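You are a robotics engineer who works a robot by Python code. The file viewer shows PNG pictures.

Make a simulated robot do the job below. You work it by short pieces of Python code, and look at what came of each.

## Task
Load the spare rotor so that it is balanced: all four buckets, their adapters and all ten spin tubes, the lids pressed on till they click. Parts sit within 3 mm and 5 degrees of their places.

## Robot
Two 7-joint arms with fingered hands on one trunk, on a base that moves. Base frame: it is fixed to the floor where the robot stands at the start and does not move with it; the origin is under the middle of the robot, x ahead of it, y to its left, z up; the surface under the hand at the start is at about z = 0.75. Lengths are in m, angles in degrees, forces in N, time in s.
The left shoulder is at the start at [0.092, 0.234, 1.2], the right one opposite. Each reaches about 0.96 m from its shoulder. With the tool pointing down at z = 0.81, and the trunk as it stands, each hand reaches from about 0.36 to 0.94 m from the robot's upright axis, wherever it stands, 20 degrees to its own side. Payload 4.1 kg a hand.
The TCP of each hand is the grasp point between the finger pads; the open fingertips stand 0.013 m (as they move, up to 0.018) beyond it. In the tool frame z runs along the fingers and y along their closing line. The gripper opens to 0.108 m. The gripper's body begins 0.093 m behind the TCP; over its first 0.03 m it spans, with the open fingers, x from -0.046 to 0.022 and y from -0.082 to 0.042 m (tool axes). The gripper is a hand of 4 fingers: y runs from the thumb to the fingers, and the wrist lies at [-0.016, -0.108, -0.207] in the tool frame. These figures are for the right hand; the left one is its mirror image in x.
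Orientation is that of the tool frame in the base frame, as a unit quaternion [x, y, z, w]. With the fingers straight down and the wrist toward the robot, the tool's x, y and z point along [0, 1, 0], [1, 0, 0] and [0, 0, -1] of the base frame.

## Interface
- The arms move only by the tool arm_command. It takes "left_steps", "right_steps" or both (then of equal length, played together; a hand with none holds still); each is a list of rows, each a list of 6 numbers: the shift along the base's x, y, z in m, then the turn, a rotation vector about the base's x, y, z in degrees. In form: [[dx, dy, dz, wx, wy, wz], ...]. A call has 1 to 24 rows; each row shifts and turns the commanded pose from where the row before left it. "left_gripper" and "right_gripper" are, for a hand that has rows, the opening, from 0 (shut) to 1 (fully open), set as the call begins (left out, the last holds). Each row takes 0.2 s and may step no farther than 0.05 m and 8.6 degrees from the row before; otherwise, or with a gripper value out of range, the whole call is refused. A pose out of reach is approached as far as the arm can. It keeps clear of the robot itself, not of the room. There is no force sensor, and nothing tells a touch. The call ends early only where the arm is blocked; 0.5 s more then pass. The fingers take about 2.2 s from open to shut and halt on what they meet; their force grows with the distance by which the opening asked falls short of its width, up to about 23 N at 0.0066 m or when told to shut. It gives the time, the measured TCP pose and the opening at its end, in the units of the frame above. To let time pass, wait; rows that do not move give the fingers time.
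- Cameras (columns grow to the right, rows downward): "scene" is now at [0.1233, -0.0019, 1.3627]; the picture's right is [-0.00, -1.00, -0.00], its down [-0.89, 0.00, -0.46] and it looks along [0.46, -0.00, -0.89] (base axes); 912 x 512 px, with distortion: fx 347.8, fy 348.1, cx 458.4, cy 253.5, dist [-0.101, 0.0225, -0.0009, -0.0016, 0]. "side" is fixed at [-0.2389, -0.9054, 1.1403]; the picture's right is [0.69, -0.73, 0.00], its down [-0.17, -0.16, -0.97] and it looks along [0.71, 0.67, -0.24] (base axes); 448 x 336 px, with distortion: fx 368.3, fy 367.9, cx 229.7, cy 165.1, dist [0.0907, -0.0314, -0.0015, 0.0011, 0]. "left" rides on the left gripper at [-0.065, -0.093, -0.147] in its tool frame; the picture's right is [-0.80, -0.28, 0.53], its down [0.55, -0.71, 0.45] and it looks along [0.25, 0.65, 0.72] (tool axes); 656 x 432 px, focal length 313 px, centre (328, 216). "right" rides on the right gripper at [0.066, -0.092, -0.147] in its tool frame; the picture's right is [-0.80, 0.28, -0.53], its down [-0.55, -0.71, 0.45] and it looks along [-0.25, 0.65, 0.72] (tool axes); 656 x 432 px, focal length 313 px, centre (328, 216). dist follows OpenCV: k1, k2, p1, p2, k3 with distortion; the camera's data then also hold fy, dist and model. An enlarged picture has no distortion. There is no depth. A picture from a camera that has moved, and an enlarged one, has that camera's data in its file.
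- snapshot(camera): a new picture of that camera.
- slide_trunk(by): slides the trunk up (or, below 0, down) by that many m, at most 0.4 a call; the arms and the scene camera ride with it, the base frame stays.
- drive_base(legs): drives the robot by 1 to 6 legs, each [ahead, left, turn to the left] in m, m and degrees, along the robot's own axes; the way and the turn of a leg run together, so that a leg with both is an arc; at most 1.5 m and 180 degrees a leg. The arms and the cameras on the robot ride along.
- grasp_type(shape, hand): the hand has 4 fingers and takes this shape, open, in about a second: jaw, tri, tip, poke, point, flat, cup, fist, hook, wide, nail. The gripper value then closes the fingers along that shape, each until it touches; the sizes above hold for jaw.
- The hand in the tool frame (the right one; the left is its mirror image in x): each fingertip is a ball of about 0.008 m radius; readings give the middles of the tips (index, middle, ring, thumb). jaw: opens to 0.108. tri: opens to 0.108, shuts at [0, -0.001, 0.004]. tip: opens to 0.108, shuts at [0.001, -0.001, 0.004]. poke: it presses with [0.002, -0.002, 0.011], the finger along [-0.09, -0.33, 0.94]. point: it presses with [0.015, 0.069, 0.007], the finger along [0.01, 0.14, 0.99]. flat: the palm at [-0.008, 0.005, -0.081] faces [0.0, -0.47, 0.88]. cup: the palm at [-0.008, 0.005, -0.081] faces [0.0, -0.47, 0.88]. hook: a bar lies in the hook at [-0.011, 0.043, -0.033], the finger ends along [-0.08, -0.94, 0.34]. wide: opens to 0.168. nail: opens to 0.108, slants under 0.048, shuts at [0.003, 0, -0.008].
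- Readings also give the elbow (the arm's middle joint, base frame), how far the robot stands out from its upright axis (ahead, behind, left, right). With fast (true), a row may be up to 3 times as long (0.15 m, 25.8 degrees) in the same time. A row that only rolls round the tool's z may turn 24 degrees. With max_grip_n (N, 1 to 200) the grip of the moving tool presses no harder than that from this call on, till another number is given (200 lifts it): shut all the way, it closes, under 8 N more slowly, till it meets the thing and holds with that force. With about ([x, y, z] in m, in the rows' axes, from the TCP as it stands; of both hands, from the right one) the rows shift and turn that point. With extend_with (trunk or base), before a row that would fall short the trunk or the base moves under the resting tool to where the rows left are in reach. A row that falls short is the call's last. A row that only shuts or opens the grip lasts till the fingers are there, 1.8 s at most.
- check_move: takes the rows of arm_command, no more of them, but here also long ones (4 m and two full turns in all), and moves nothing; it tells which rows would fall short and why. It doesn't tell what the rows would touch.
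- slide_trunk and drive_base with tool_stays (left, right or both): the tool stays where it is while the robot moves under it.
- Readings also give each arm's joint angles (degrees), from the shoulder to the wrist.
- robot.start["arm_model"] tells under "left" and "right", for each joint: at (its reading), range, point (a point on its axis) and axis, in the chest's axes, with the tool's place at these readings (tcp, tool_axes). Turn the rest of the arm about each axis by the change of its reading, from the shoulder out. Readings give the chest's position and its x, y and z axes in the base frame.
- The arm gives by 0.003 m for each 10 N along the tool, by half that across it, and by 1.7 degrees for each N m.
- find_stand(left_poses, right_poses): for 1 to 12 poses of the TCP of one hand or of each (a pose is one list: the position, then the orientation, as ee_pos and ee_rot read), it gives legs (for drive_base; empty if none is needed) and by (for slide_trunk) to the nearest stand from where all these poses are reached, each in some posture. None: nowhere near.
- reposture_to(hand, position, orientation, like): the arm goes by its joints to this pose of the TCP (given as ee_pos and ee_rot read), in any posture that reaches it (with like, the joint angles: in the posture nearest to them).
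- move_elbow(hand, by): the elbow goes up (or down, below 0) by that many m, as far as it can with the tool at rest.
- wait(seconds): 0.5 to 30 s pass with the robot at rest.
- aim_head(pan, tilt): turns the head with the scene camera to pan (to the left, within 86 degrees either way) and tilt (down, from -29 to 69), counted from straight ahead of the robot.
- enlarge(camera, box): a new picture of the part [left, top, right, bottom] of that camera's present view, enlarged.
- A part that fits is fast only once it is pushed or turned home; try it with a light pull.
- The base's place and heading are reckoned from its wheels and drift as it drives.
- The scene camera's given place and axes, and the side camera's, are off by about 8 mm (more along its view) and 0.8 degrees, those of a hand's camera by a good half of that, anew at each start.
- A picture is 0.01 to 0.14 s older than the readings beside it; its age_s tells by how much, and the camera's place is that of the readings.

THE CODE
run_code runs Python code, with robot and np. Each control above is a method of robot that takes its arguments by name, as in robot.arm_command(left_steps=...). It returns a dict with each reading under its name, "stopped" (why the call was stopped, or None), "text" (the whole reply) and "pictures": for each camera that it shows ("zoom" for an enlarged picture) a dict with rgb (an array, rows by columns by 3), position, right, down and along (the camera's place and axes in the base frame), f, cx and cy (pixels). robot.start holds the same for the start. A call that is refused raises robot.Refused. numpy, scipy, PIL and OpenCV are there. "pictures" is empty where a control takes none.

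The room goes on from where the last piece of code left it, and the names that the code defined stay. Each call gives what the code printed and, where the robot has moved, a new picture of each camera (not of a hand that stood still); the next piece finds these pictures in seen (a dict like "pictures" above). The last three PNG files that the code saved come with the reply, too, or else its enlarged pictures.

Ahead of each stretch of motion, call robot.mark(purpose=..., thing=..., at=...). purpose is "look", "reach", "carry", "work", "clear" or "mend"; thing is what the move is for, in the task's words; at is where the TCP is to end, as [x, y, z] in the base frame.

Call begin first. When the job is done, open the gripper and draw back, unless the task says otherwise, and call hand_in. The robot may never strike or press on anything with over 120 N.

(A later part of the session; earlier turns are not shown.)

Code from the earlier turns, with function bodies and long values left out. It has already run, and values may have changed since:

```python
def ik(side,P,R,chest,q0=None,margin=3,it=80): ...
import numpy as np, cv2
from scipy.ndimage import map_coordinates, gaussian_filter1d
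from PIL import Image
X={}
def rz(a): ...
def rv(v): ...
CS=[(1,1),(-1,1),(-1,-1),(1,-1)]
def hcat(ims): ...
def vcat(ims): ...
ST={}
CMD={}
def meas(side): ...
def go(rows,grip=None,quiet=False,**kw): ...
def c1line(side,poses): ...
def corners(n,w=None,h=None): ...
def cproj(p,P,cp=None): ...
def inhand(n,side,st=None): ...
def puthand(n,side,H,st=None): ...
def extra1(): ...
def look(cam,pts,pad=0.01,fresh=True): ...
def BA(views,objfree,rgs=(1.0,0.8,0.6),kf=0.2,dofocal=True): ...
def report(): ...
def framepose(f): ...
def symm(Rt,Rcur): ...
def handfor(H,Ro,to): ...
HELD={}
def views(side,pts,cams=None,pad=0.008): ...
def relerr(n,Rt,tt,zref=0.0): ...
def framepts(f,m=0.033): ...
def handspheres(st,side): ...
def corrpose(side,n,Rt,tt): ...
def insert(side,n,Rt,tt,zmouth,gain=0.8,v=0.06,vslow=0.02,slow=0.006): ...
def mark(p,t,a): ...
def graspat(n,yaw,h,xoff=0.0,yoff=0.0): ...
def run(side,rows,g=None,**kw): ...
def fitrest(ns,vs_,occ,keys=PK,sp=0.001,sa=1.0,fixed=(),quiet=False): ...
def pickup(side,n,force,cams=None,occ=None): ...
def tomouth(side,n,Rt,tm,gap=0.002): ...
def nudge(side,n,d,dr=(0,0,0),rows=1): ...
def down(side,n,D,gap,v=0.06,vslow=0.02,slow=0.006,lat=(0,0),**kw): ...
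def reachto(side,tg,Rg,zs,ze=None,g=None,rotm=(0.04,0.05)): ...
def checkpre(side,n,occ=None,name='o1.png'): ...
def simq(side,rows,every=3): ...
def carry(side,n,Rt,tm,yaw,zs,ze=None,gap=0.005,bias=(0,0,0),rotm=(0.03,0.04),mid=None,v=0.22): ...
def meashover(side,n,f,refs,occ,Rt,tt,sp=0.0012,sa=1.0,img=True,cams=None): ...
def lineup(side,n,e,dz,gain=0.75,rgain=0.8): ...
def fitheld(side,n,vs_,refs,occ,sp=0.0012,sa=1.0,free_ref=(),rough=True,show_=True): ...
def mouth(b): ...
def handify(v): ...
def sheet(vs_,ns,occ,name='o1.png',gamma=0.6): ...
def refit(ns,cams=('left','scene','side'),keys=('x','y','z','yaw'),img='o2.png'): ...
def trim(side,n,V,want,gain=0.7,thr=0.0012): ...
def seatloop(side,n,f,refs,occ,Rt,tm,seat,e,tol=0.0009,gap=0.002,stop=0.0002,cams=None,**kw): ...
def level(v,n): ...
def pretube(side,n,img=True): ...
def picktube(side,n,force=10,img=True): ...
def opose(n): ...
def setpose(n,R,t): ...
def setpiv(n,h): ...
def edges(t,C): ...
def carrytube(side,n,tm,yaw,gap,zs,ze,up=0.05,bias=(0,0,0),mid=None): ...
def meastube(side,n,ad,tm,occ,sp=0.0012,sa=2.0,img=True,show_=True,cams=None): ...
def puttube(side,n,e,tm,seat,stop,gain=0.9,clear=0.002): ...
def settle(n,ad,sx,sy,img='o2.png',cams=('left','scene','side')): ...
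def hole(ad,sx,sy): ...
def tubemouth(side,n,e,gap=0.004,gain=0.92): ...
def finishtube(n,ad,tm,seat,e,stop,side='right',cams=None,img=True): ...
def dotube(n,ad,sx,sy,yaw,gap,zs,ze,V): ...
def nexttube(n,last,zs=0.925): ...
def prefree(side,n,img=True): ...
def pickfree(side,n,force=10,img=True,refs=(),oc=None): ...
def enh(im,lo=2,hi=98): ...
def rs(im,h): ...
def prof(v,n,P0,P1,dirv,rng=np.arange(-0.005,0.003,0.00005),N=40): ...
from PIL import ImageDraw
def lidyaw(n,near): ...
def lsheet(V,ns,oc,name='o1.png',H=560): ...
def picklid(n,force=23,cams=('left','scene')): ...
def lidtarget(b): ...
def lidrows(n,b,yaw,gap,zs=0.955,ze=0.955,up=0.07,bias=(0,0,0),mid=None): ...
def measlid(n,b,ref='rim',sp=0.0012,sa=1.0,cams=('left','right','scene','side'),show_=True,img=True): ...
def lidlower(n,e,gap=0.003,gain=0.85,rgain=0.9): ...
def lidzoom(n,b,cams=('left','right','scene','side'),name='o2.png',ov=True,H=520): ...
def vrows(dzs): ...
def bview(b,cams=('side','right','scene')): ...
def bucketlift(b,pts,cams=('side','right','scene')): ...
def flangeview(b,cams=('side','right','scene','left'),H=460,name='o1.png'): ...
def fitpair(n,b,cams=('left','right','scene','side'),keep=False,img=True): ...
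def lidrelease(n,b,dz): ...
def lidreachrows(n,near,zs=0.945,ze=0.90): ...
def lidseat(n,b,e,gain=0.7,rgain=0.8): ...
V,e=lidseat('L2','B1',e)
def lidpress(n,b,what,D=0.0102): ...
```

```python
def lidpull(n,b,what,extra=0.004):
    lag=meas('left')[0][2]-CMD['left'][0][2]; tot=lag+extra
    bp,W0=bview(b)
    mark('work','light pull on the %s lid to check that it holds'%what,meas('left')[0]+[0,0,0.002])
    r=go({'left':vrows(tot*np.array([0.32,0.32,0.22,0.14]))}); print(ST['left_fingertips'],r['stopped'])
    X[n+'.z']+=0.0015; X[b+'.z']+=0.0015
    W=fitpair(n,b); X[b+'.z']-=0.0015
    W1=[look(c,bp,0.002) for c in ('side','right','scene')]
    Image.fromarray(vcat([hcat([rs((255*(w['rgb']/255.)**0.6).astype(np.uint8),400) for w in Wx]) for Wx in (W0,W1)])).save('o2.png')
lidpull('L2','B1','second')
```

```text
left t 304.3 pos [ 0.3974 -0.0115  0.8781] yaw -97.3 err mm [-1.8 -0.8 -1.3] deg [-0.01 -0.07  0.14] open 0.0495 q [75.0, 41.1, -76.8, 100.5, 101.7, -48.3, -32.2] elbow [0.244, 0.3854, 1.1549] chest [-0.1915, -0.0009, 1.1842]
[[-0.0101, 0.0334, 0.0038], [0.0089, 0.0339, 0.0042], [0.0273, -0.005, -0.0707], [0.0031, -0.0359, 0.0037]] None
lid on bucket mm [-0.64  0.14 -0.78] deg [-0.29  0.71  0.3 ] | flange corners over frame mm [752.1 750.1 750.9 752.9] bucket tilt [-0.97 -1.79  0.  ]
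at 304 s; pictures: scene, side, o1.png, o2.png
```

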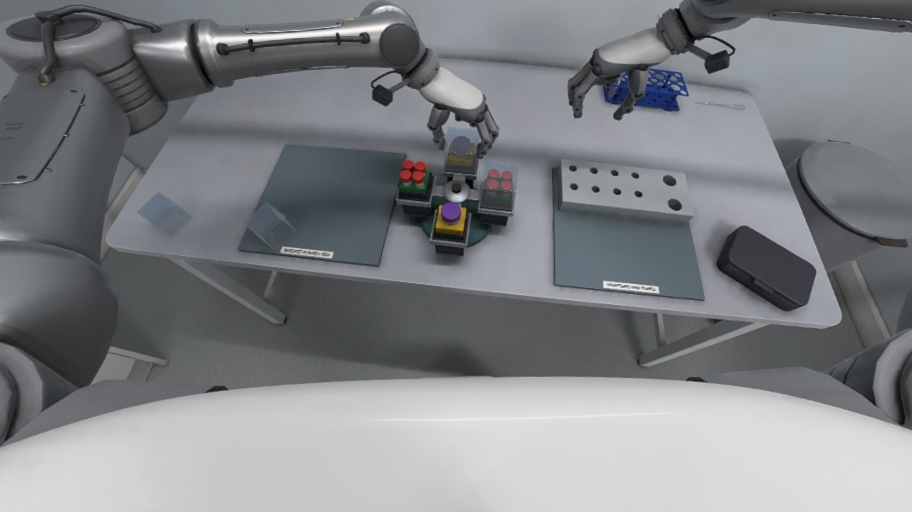

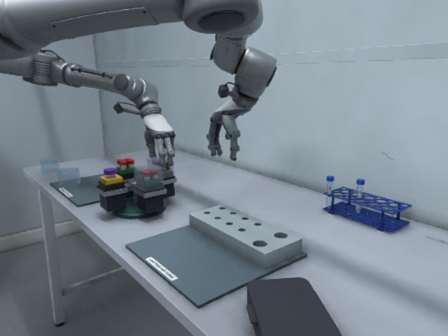

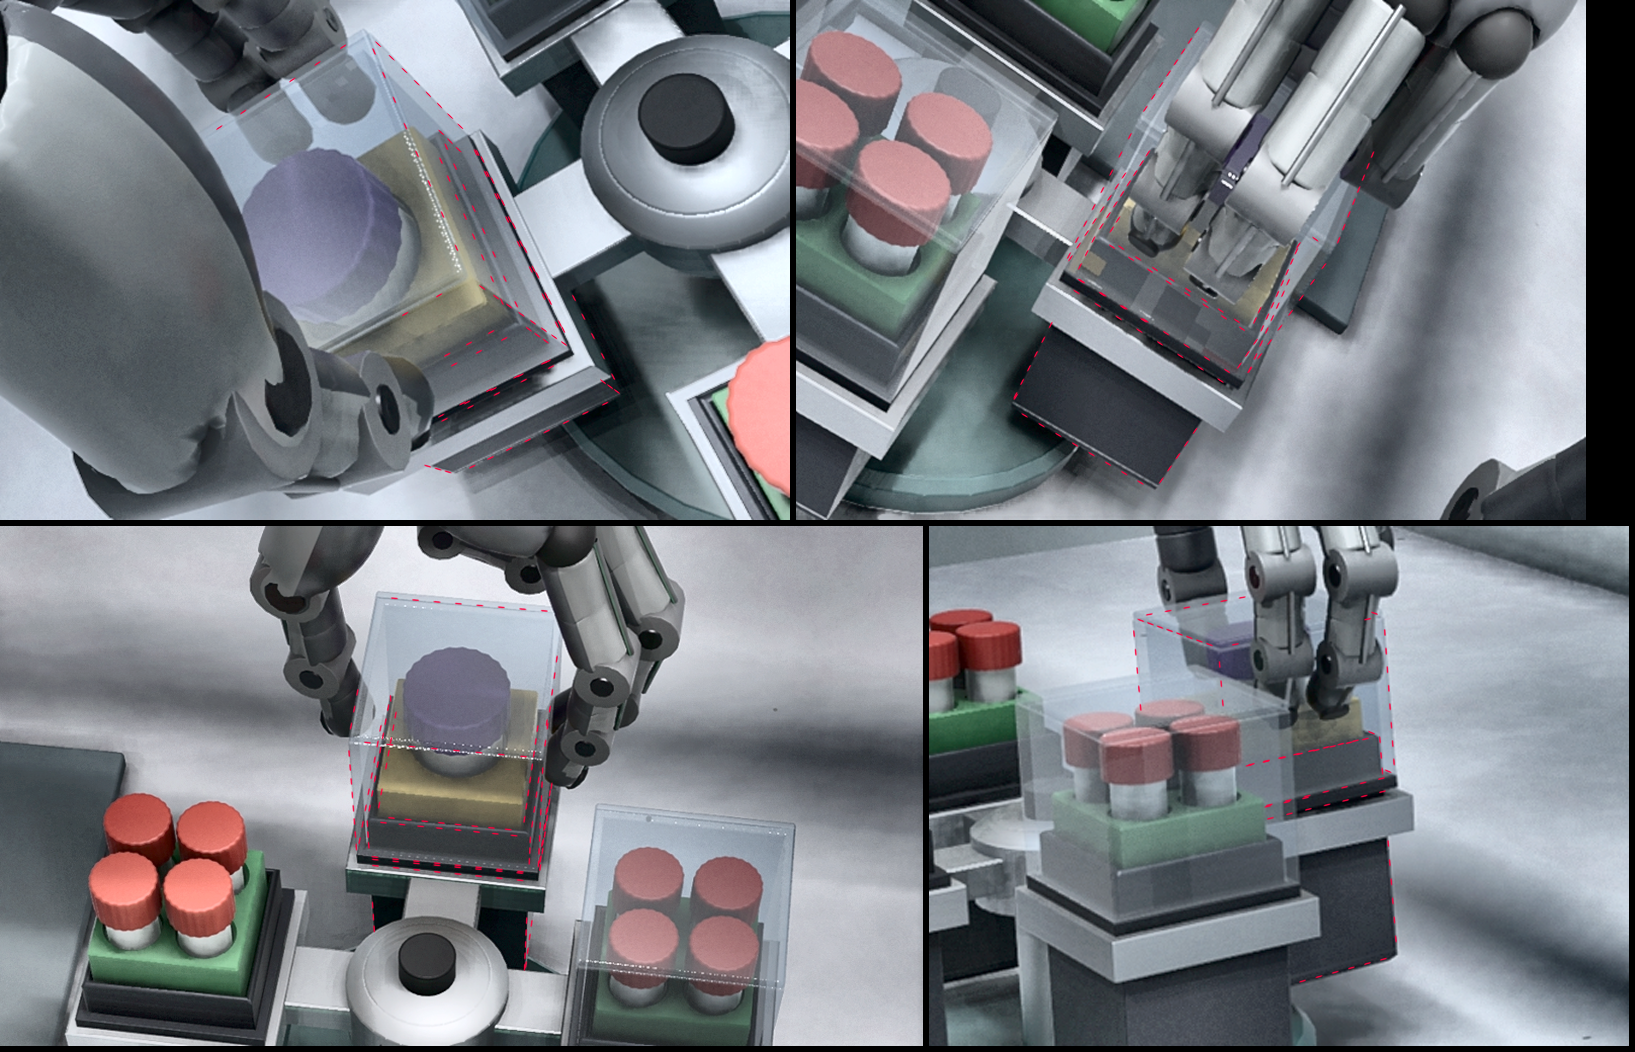

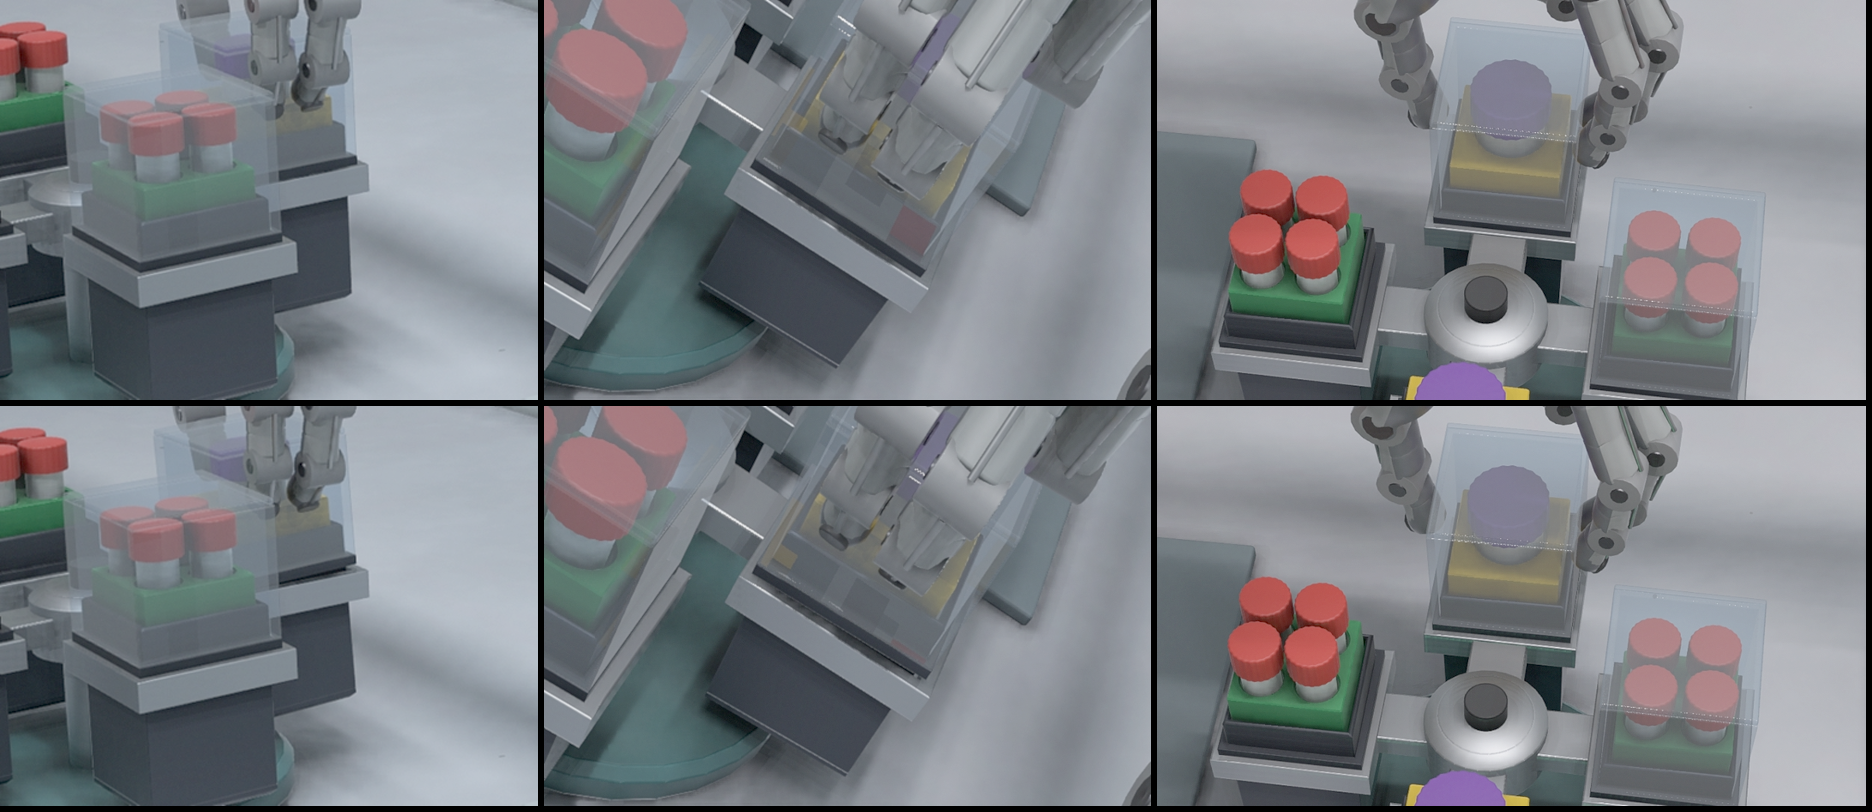

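```python
W=flangeview('B1',H=480)
```

```text
at 304 s; pictures: o1.png
```

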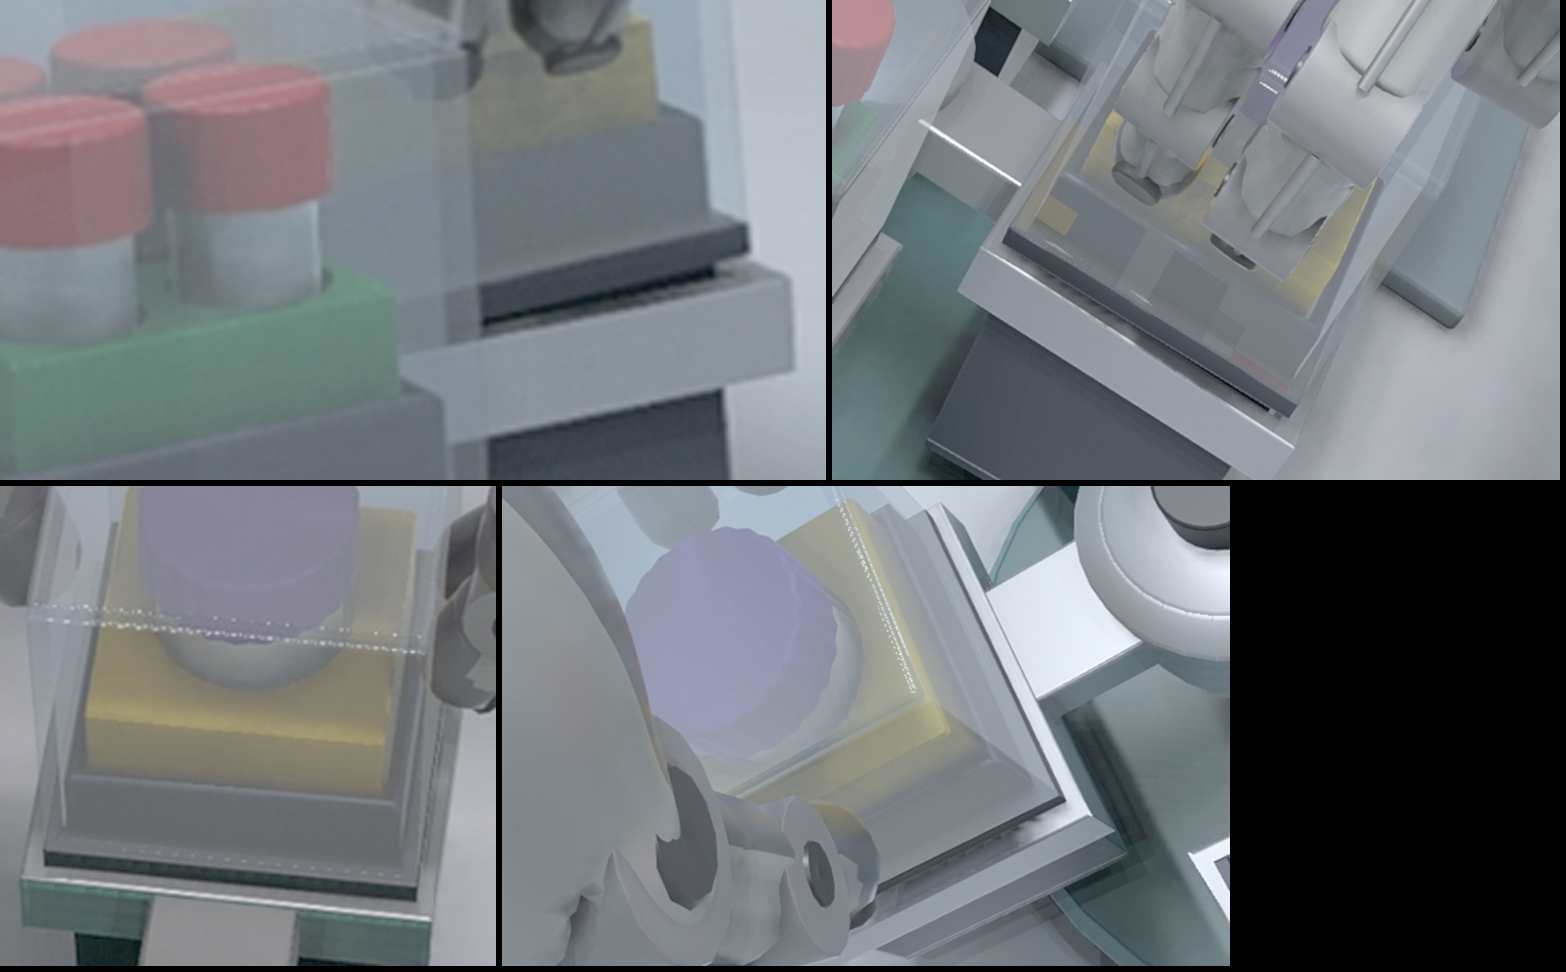

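```python
def band(b,cam,face,us=(-0.024,-0.012,0,0.012,0.024)):
    R=rz(-8.0); t=opose(b)[1]; nrm=np.array(face,float); tan=np.cross([0,0,1.],nrm)
    pts=np.array([(a*0.031,c*0.031,z) for a,c in CS for z in (0.052,0.072)])@R.T+t
    v=look(cam,pts,0.0); g=v['rgb'].astype(np.float32).mean(2); zs=np.arange(0.050,0.074,0.0001); out=[]
    for u in us:
        y=0
        for du in np.linspace(-0.002,0.002,9):
            uv=cproj(v,(nrm*0.0298+tan*(u+du)+zs[:,None]*[0,0,1])@R.T+t); y=y+map_coordinates(g,[uv[:,1],uv[:,0]],order=1)/9
        out.append(y)
    return zs,out
def bandplot(specs,name='o1.png'):
    img=Image.new('RGB',(500*len(specs),520),'white'); dr=ImageDraw.Draw(img)
    for i,s in enumerate(specs):
        zs,out=band(*s); ox=i*500+10
        for mm in range(50,75,2): dr.line([(ox+(mm-50)*20,20),(ox+(mm-50)*20,500)],fill=(215,215,215)); dr.text((ox+(mm-50)*20-5,505),str(mm),fill='black')
        for y,c in zip(out,('red','orange','green','blue','purple')): dr.line([(ox+(z*1e3-50)*20,500-q*4) for z,q in zip(zs,y)],fill=c,width=2)
        dr.text((ox,5),str(s),fill='black')
    img.save(name)
bandplot([('B1','scene',(-1,0,0)),('B4','scene',(-1,0,0)),('B1','right',(0,-1,0))])
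```

```text
at 304 s; pictures: o1.png
```

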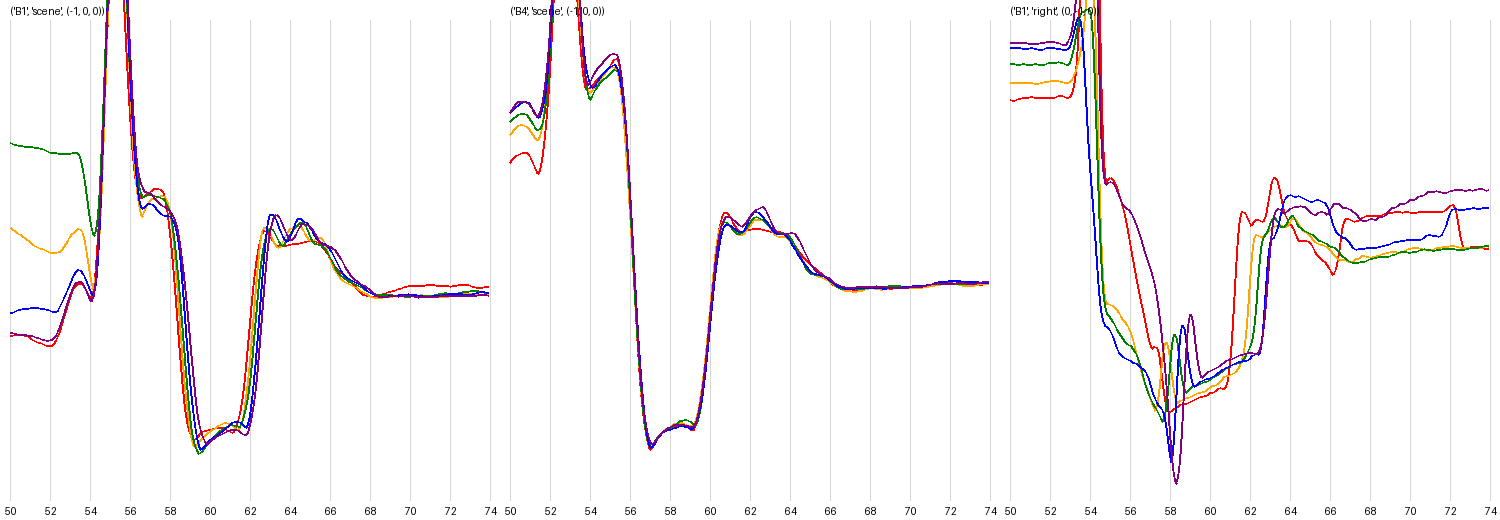

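```python
lidrelease('L2','B1',0.0034)
print([ (j['range']) for j in robot.start['arm_model']['left']['joints']] if 'joints' in robot.start['arm_model']['left'] else robot.start['arm_model']['left'].keys())
for near in (-125,-35):
    rows,tg,worst=lidreachrows('L3',near,zs=0.95,ze=0.92); simq('left',rows)
```

```text
left t 305.2 pos [ 0.3964 -0.0108  0.8775] yaw -97.3 err mm [-2.8 -0.1  1.5] deg [-0.02 -0.19  0.14] open 0.0497 q [74.9, 40.9, -76.8, 100.3, 101.7, -48.3, -32.4] elbow [0.2421, 0.384, 1.1551] chest [-0.1917, -0.0011, 1.1843]
t 306.6 open 0.0775 [[-0.0101, 0.047, 0.0044], [0.0082, 0.0469, 0.0038], [0.0269, -0.0088, -0.0607], [0.005, -0.048, 0.002]] [ 0.3974 -0.0109  0.8773]
dict_keys(['at', 'range', 'point', 'axis', 'slides', 'tcp', 'tool_axes'])
yaw -125.67834242433052 rows 16 least fingertip clearance mm 14.1 every row is in reach
0 [ 0.3992 -0.0107  0.8864] [ 75.  41. -76.  99. 103. -49. -33.] 0.0
3 [0.3806 0.0513 0.9451] [ 76.  51. -71. 107. 111. -56. -39.] 0.0
6 [0.3446 0.1715 0.9357] [ 70.  65. -68. 111. 120. -64. -58.] 0.0
9 [0.3085 0.2918 0.9263] [ 64.  77. -65. 111. 127. -74. -79.] 0.0
12 [0.2844 0.3722 0.8547] [ 55.  79. -67. 105. 125. -76. -97.] 0.0
15 [0.2844 0.3722 0.7976] [  52.   75.  -70.  102.  121.  -73. -100.] 0.0001
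yaw -35.67834242433052 rows 16 least fingertip clearance mm 13.9 every row is in reach
0 [ 0.3992 -0.0107  0.8863] [ 75.  41. -76.  99. 103. -49. -33.] 0.0
3 [0.3809 0.0509 0.9451] [ 77.  54. -75. 112. 102. -48. -22.] 0.0
6 [0.3453 0.171  0.9357] [ 71.  74. -79. 127.  88. -39.  -3.] 0.0
9 [0.3097 0.2912 0.9263] [ 62.  92. -80. 135.  75. -32.  12.] 0.0
12 [0.286  0.3711 0.8544] [ 45.  97. -82. 131.  45. -21.  36.] 0.0001
15 [0.286  0.3711 0.7976] [ 37.  91. -80. 125.  32. -19.  44.] 0.0002
at 307 s; pictures: scene, left, side
```

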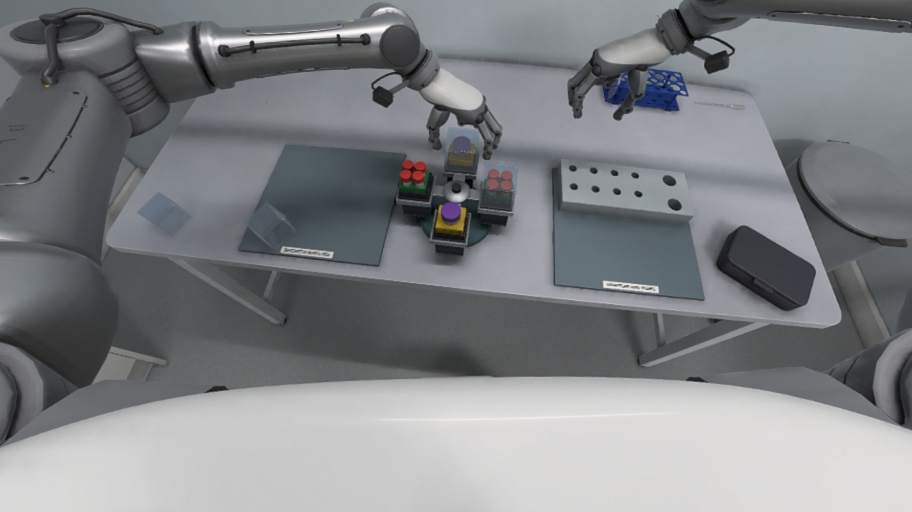

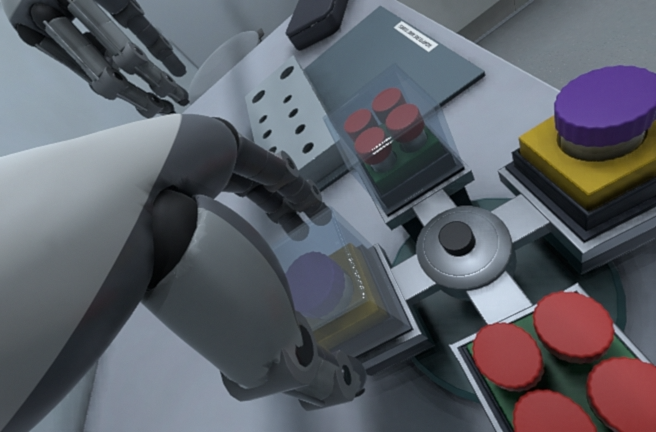

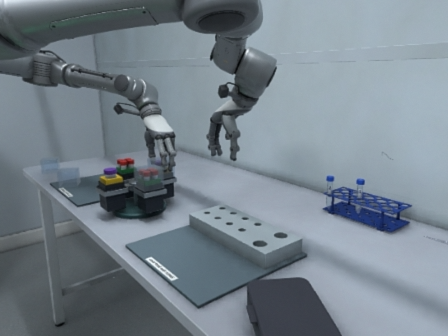

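```python
print(robot.start['arm_model']['left']['range'])
for n,b,f in (('L3','B2','near'),('L4','B3','left')):
  for near in (-125,-35):
    yw=lidyaw(n,near); tg,Rg=graspat(n,yw,0.040,0.001,-0.001); tb=opose(b)[1]
    p0=CMD['left'][0]
    print(n,round(yw,1),c1line('left',[((p0[0],p0[1],0.95),-97),((tg[0],tg[1],0.92),yw),(tg,yw),((tg[0],tg[1],0.95),yw),((tb[0],tb[1],0.95),-98),((tb[0],tb[1],0.87),-98)]))
    q,e_,el=ik('left',tg,Rg,np.array(ST['chest position']),np.array(ST['left_joint angles'])); print('   ',q.round(0),round(e_,4))
```

```text
[[-66.0, 170.0], [-23.0, 147.0], [-147.0, 147.0], [2.0, 144.0], [-164.0, 164.0], [-115.0, 115.0], [-172.0, 172.0]]
L3 -125.7 every row is in reach
    [  53.   75.  -71.  102.  122.  -72. -100.] 0.0
L3 -35.7 every row is in reach
    [ 33.  90. -75. 125.  35. -20.  40.] 0.0
L4 -119.3 every row is in reach
    [  53.   65.  -67.   40.  121. -100. -138.] 0.0
L4 -29.3 every row is in reach
    [ 41.  92. -73.  85. 138. -29. -58.] 0.0
at 307 s; pictures: scene, side
```

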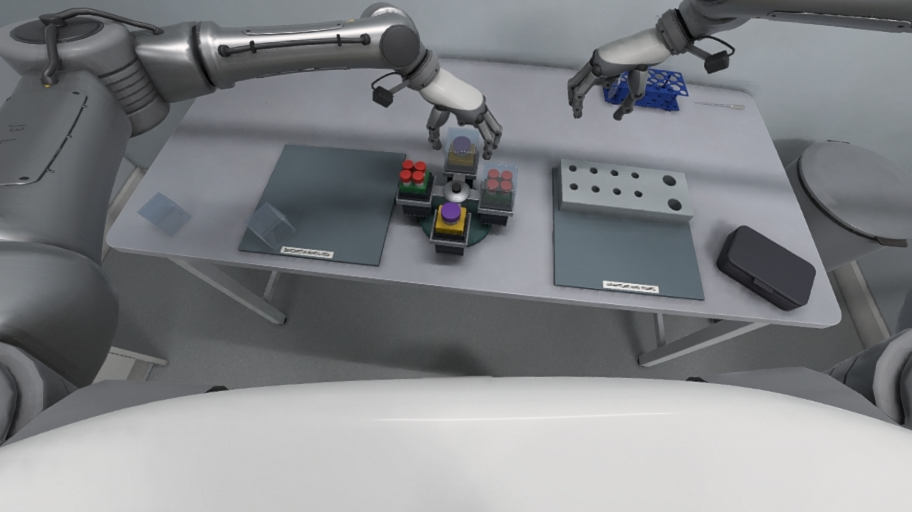

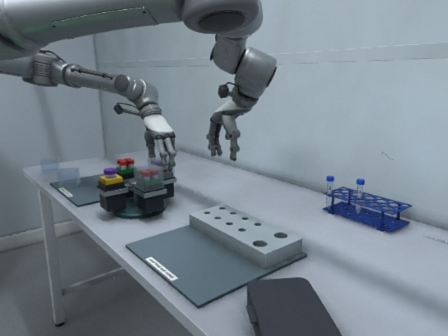

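```python
rows,tg,worst=lidreachrows('L3',-125,zs=0.95,ze=0.92)
mark('reach','third clear lid',tg); run('left',rows)
V=checkpre('left','L3',name=None); lsheet([V[0],look('scene',corners('L3'),0.02)],['L3'],['L3'],'o2.png')
W=fitpair('L2','B1',cams=('right','scene','side'),keep=False)
```

```text
yaw -125.67834242433052 rows 16 least fingertip clearance mm 14.1 every row is in reach
left t 310.9 pos [0.2852 0.3717 0.7981] yaw -125.3 err mm [ 0.8 -0.5  0.5] deg [-0.11  0.04  0.4 ] open 0.0777 q [51.3, 74.6, -68.5, 101.7, 120.4, -73.3, -99.2] elbow [0.0724, 0.571, 1.1564] chest [-0.1938, 0.0012, 1.1875]
adj [-0.66  1.13 -1.16]
true in-hand origin in tool [ 1.2 -0.5 39.3] mm, axis tilt (tool x,y) [0.03 0.11] deg, yaw -0.40
lid on bucket mm [-0.12 -0.47 -0.66] deg [-1.11 -0.09  0.01] | flange corners over frame mm [749.8 749.9 749.9 749.8] bucket tilt [ 0.02  0.14 -0.  ]
at 311 s; pictures: scene, left, side, o2.png, o1.png
```

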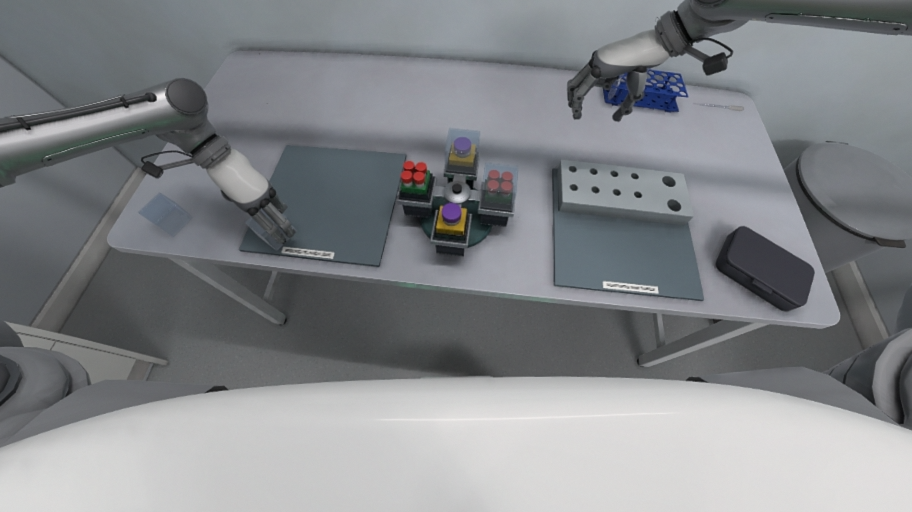

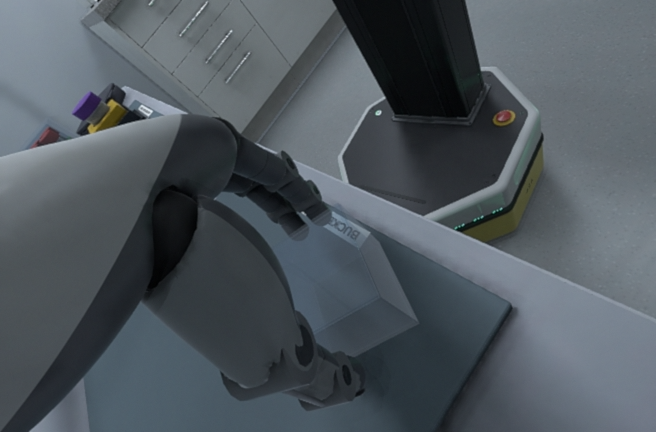

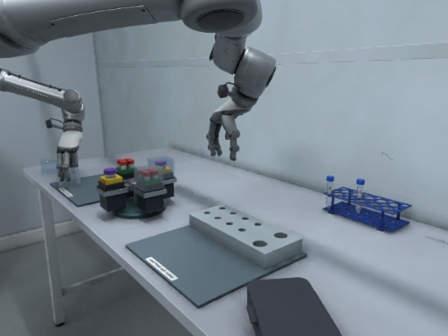

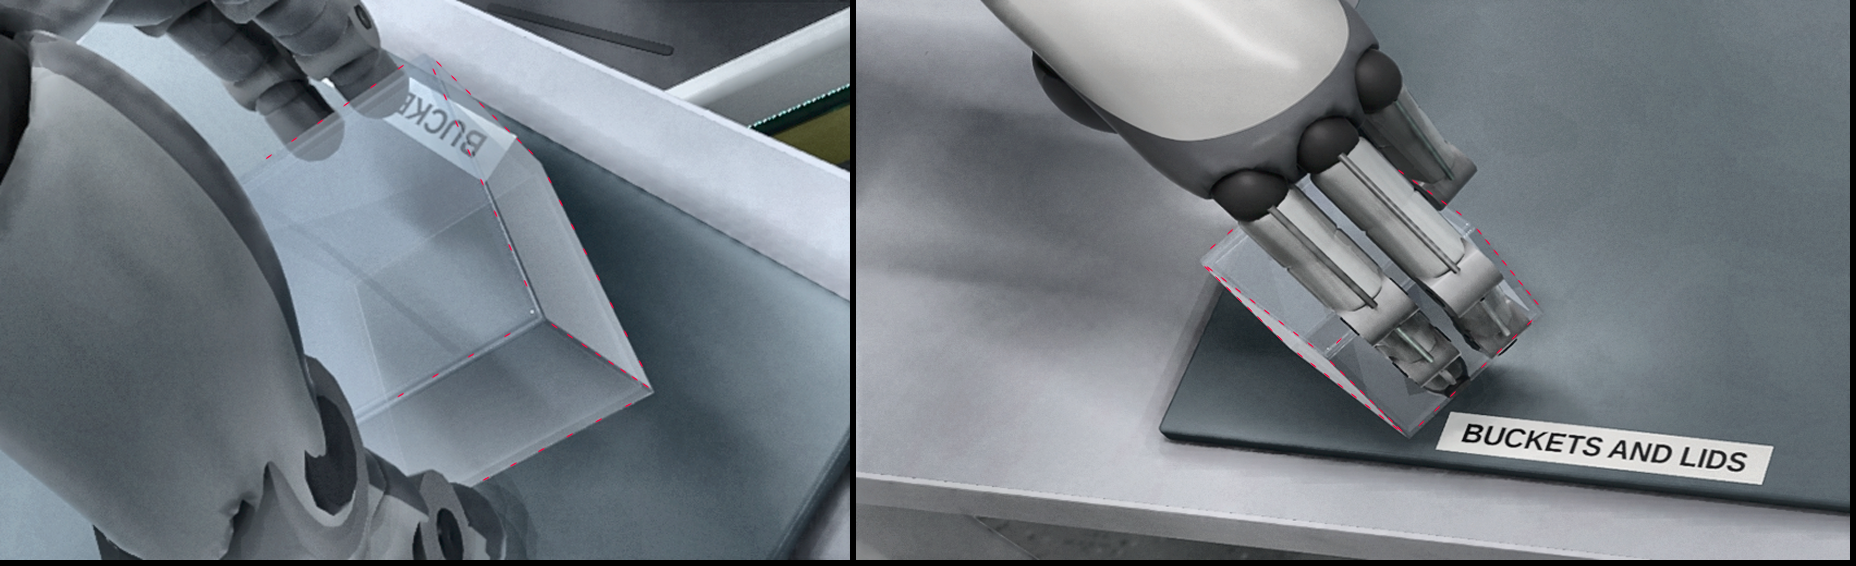

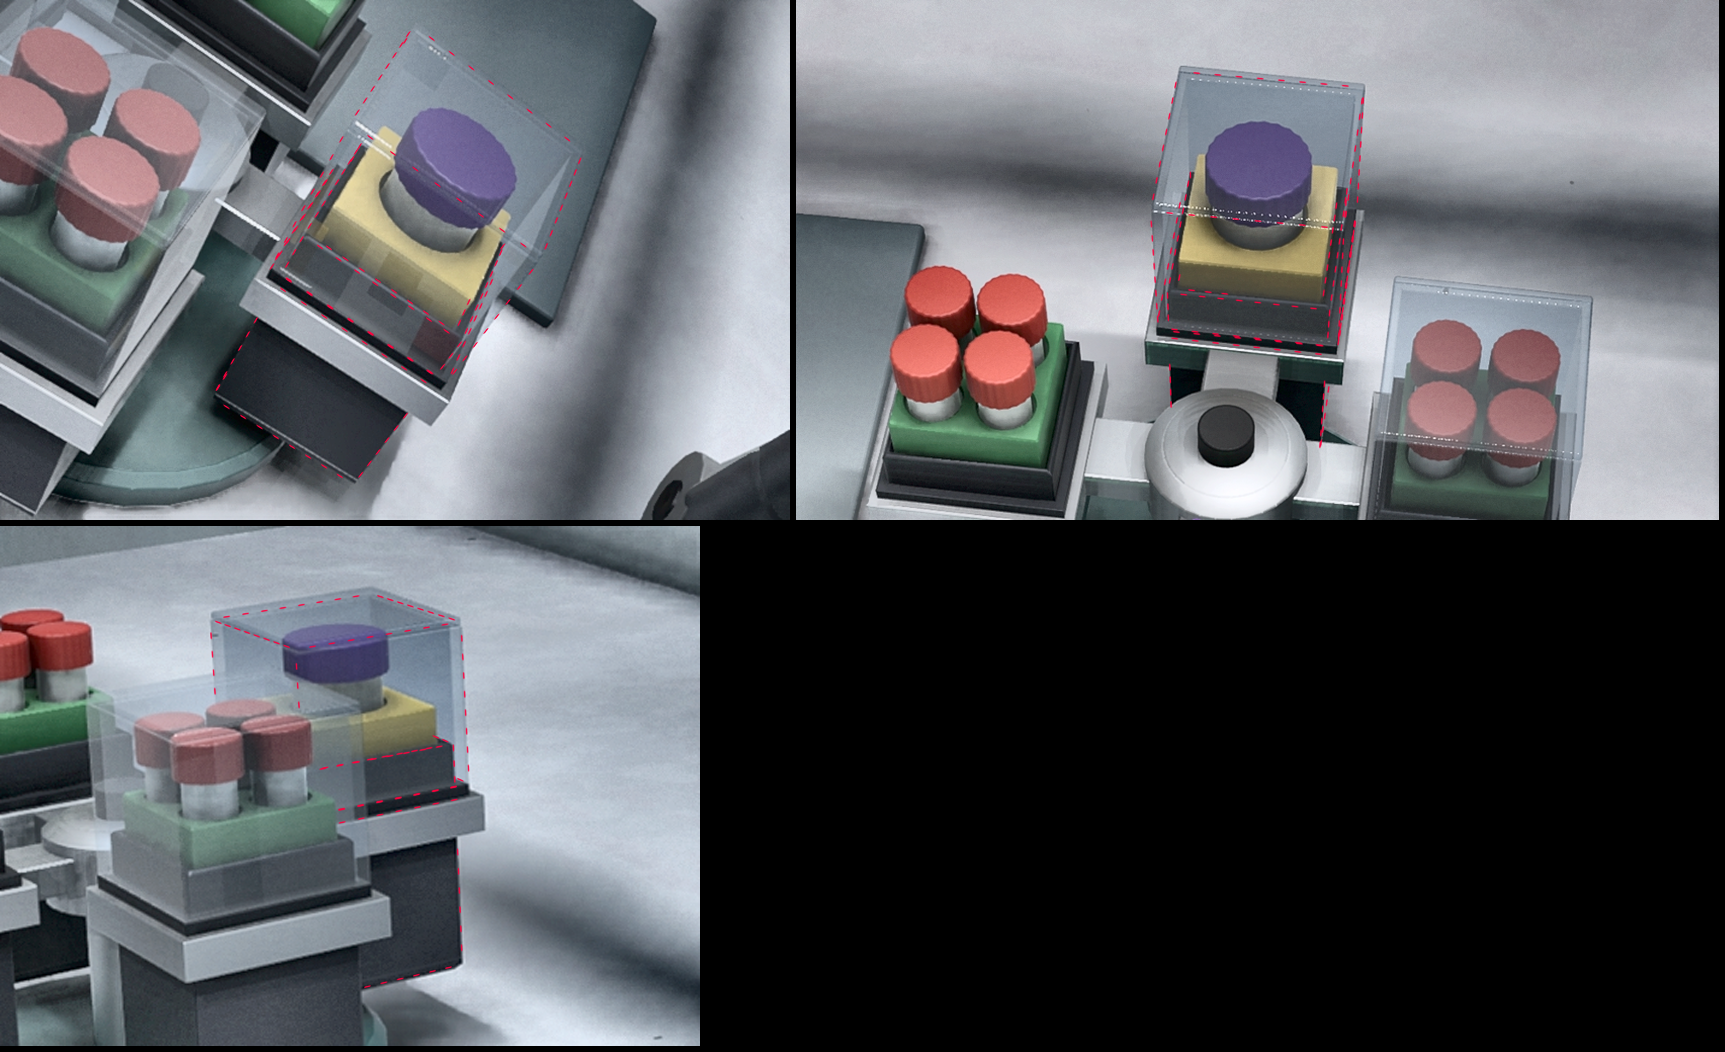

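```python
V=picklid('L3')
import shutil; shutil.copy('o1.png','o2.png')
H=HELD['left']
if abs(H[1][0]-0.001)<0.004 and abs(H[1][1]+0.001)<0.003 and abs(H[1][2]-0.04)<0.004:
    rows,worst=lidrows('L3','B2',-98,0.021,zs=0.95,ze=0.955); simq('left',rows)
    if worst>0.002:
        Rt,tm,seat=lidtarget('B2')
        mark('carry','third lid onto the near bucket',seat+[0,0,H[1][2]])
        run('left',rows); print(ST['left_fingertips']); puthand('L3','left',H)
        V,e=measlid('L3','B2',sp=0.0015)
```

```text
t 312.4 open 0.0533 [[-0.0093, 0.0322, 0.0041], [0.0087, 0.032, 0.0039], [0.0267, -0.007, -0.0623], [0.0049, -0.0383, 0.0034]] [0.2852 0.3718 0.798 ]
left: L3 n45/46 0.07  adj [-0.43  0.27  0.6   0.02  0.05 -0.04]
scene: L3 n58/58 0.10  adj [ 0.1  -0.27 -0.3  -0.1  -0.01 -0.01]
sd {'x': 0.7, 'y': 0.71, 'z': 0.73, 'rx': 0.18, 'ry': 0.16, 'yaw': 0.12}
origin in tool [ 1.6 -1.8 42.2] mm, axis tilt (tool x,y) [-0.72  0.25] deg, yaw -0.90
L3 x=0.2871 y=0.3725 z=0.7564 rx=-0.32 ry=-0.69 yaw=-36.18
rows 15 least clearance mm 12.2 every row is in reach
0 [0.2844 0.3722 0.8082] [ 52.  75. -68. 102. 121. -74. -99.] 0.0
3 [0.2836 0.3641 0.9176] [ 59.  83. -64. 109. 128. -78. -89.] 0.0
6 [0.2725 0.2487 0.9517] [ 65.  79. -64. 123. 124. -65. -63.] 0.0
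9 [0.2603 0.1218 0.9534] [ 70.  68. -69. 132. 107. -52. -31.] 0.0
12 [0.2497 0.0114 0.9365] [ 73.  53. -76. 132.  85. -48.  -4.] 0.0
14 [0.2495 0.009  0.9139] [ 71.  51. -78. 131.  81. -47.  -4.] 0.0001
left t 316.7 pos [0.2487 0.0093 0.9133] yaw -97.0 err mm [-0.8  0.3 -0.6] deg [-0.26 -0.03  0.18] open 0.0486 q [70.9, 51.8, -76.3, 132.8, 80.8, -47.8, -3.2] elbow [0.2089, 0.4537, 1.1567] chest [-0.1925, 0.0006, 1.1849]
[[-0.0099, 0.0314, 0.004], [0.0098, 0.0319, 0.0042], [0.0269, -0.0051, -0.0716], [0.0049, -0.0383, 0.0034]]
offset from target (base axes) mm [-0.08  1.88 21.3 ] turn deg [-0.75 -0.74  0.27]
origin in tool [ 2.1 -3.6 41.2] mm, axis tilt (tool x,y) [-1.48 -0.15] deg, yaw -0.81
at 317 s; pictures: scene, left, side, o2.png, o1.png
```

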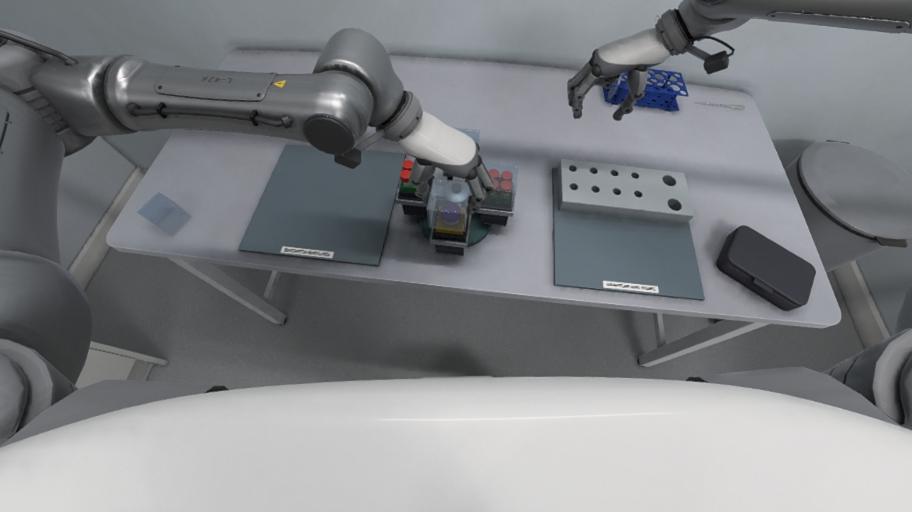

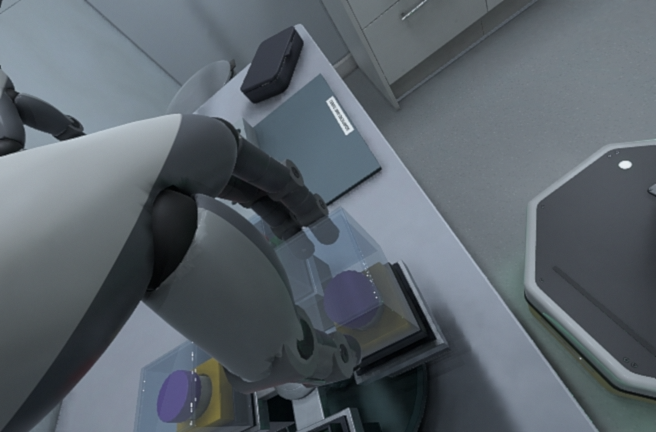

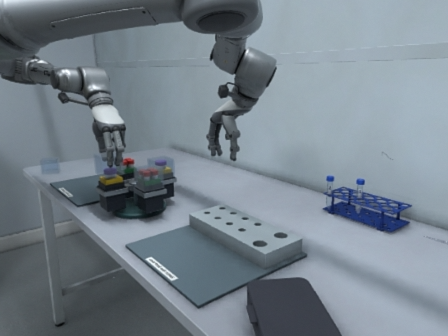

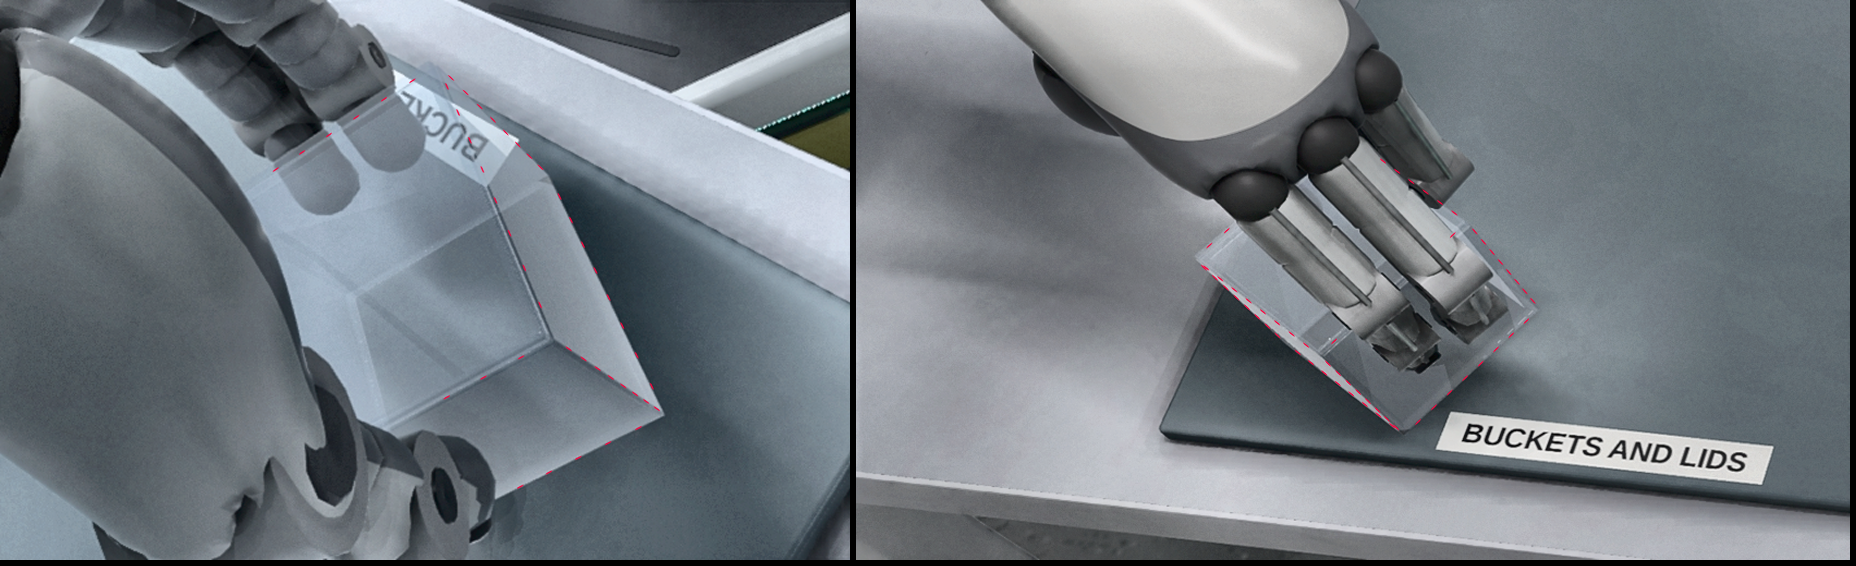

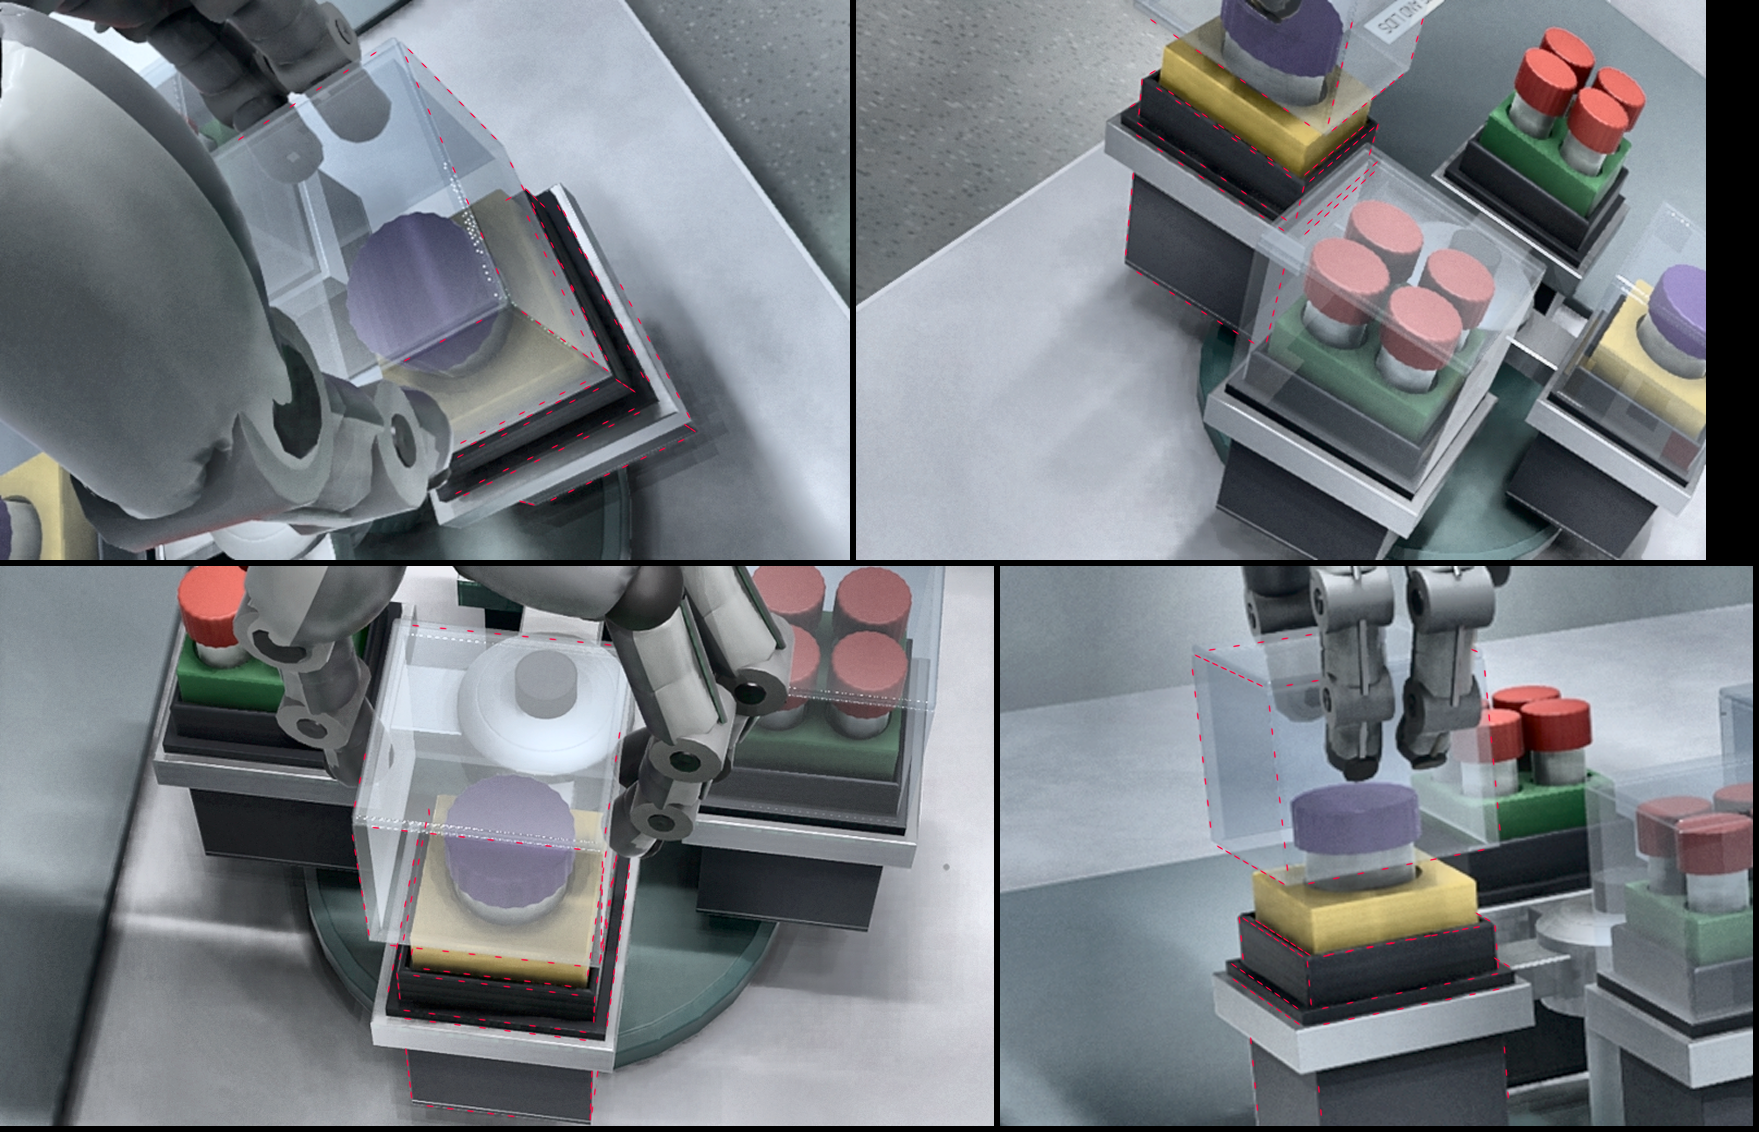

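```python
lidlower('L3',e,gap=0.003,gain=0.75,rgain=0.8)
V,e=measlid('L3','B2',sp=0.0009,sa=0.5)
```

```text
left t 318.0 pos [0.248  0.0048 0.8957] yaw -97.1 err mm [-2.  -2.4  0.1] deg [-0.25 -0.19  0.28] open 0.048 q [69.6, 50.1, -77.6, 131.2, 79.3, -47.8, -3.5] elbow [0.2088, 0.4466, 1.1464] chest [-0.1924, 0.0005, 1.1849]
[[-0.0099, 0.0314, 0.004], [0.0088, 0.0318, 0.0048], [0.0269, -0.0051, -0.0716], [0.0049, -0.0383, 0.0034]]
offset from target (base axes) mm [-0.59 -1.28  3.21] turn deg [ 0.45  0.65 -0.22]
origin in tool [ 2.5 -4.6 41.7] mm, axis tilt (tool x,y) [-0.45  0.32] deg, yaw -1.18
at 318 s; pictures: scene, left, side, o1.png
```

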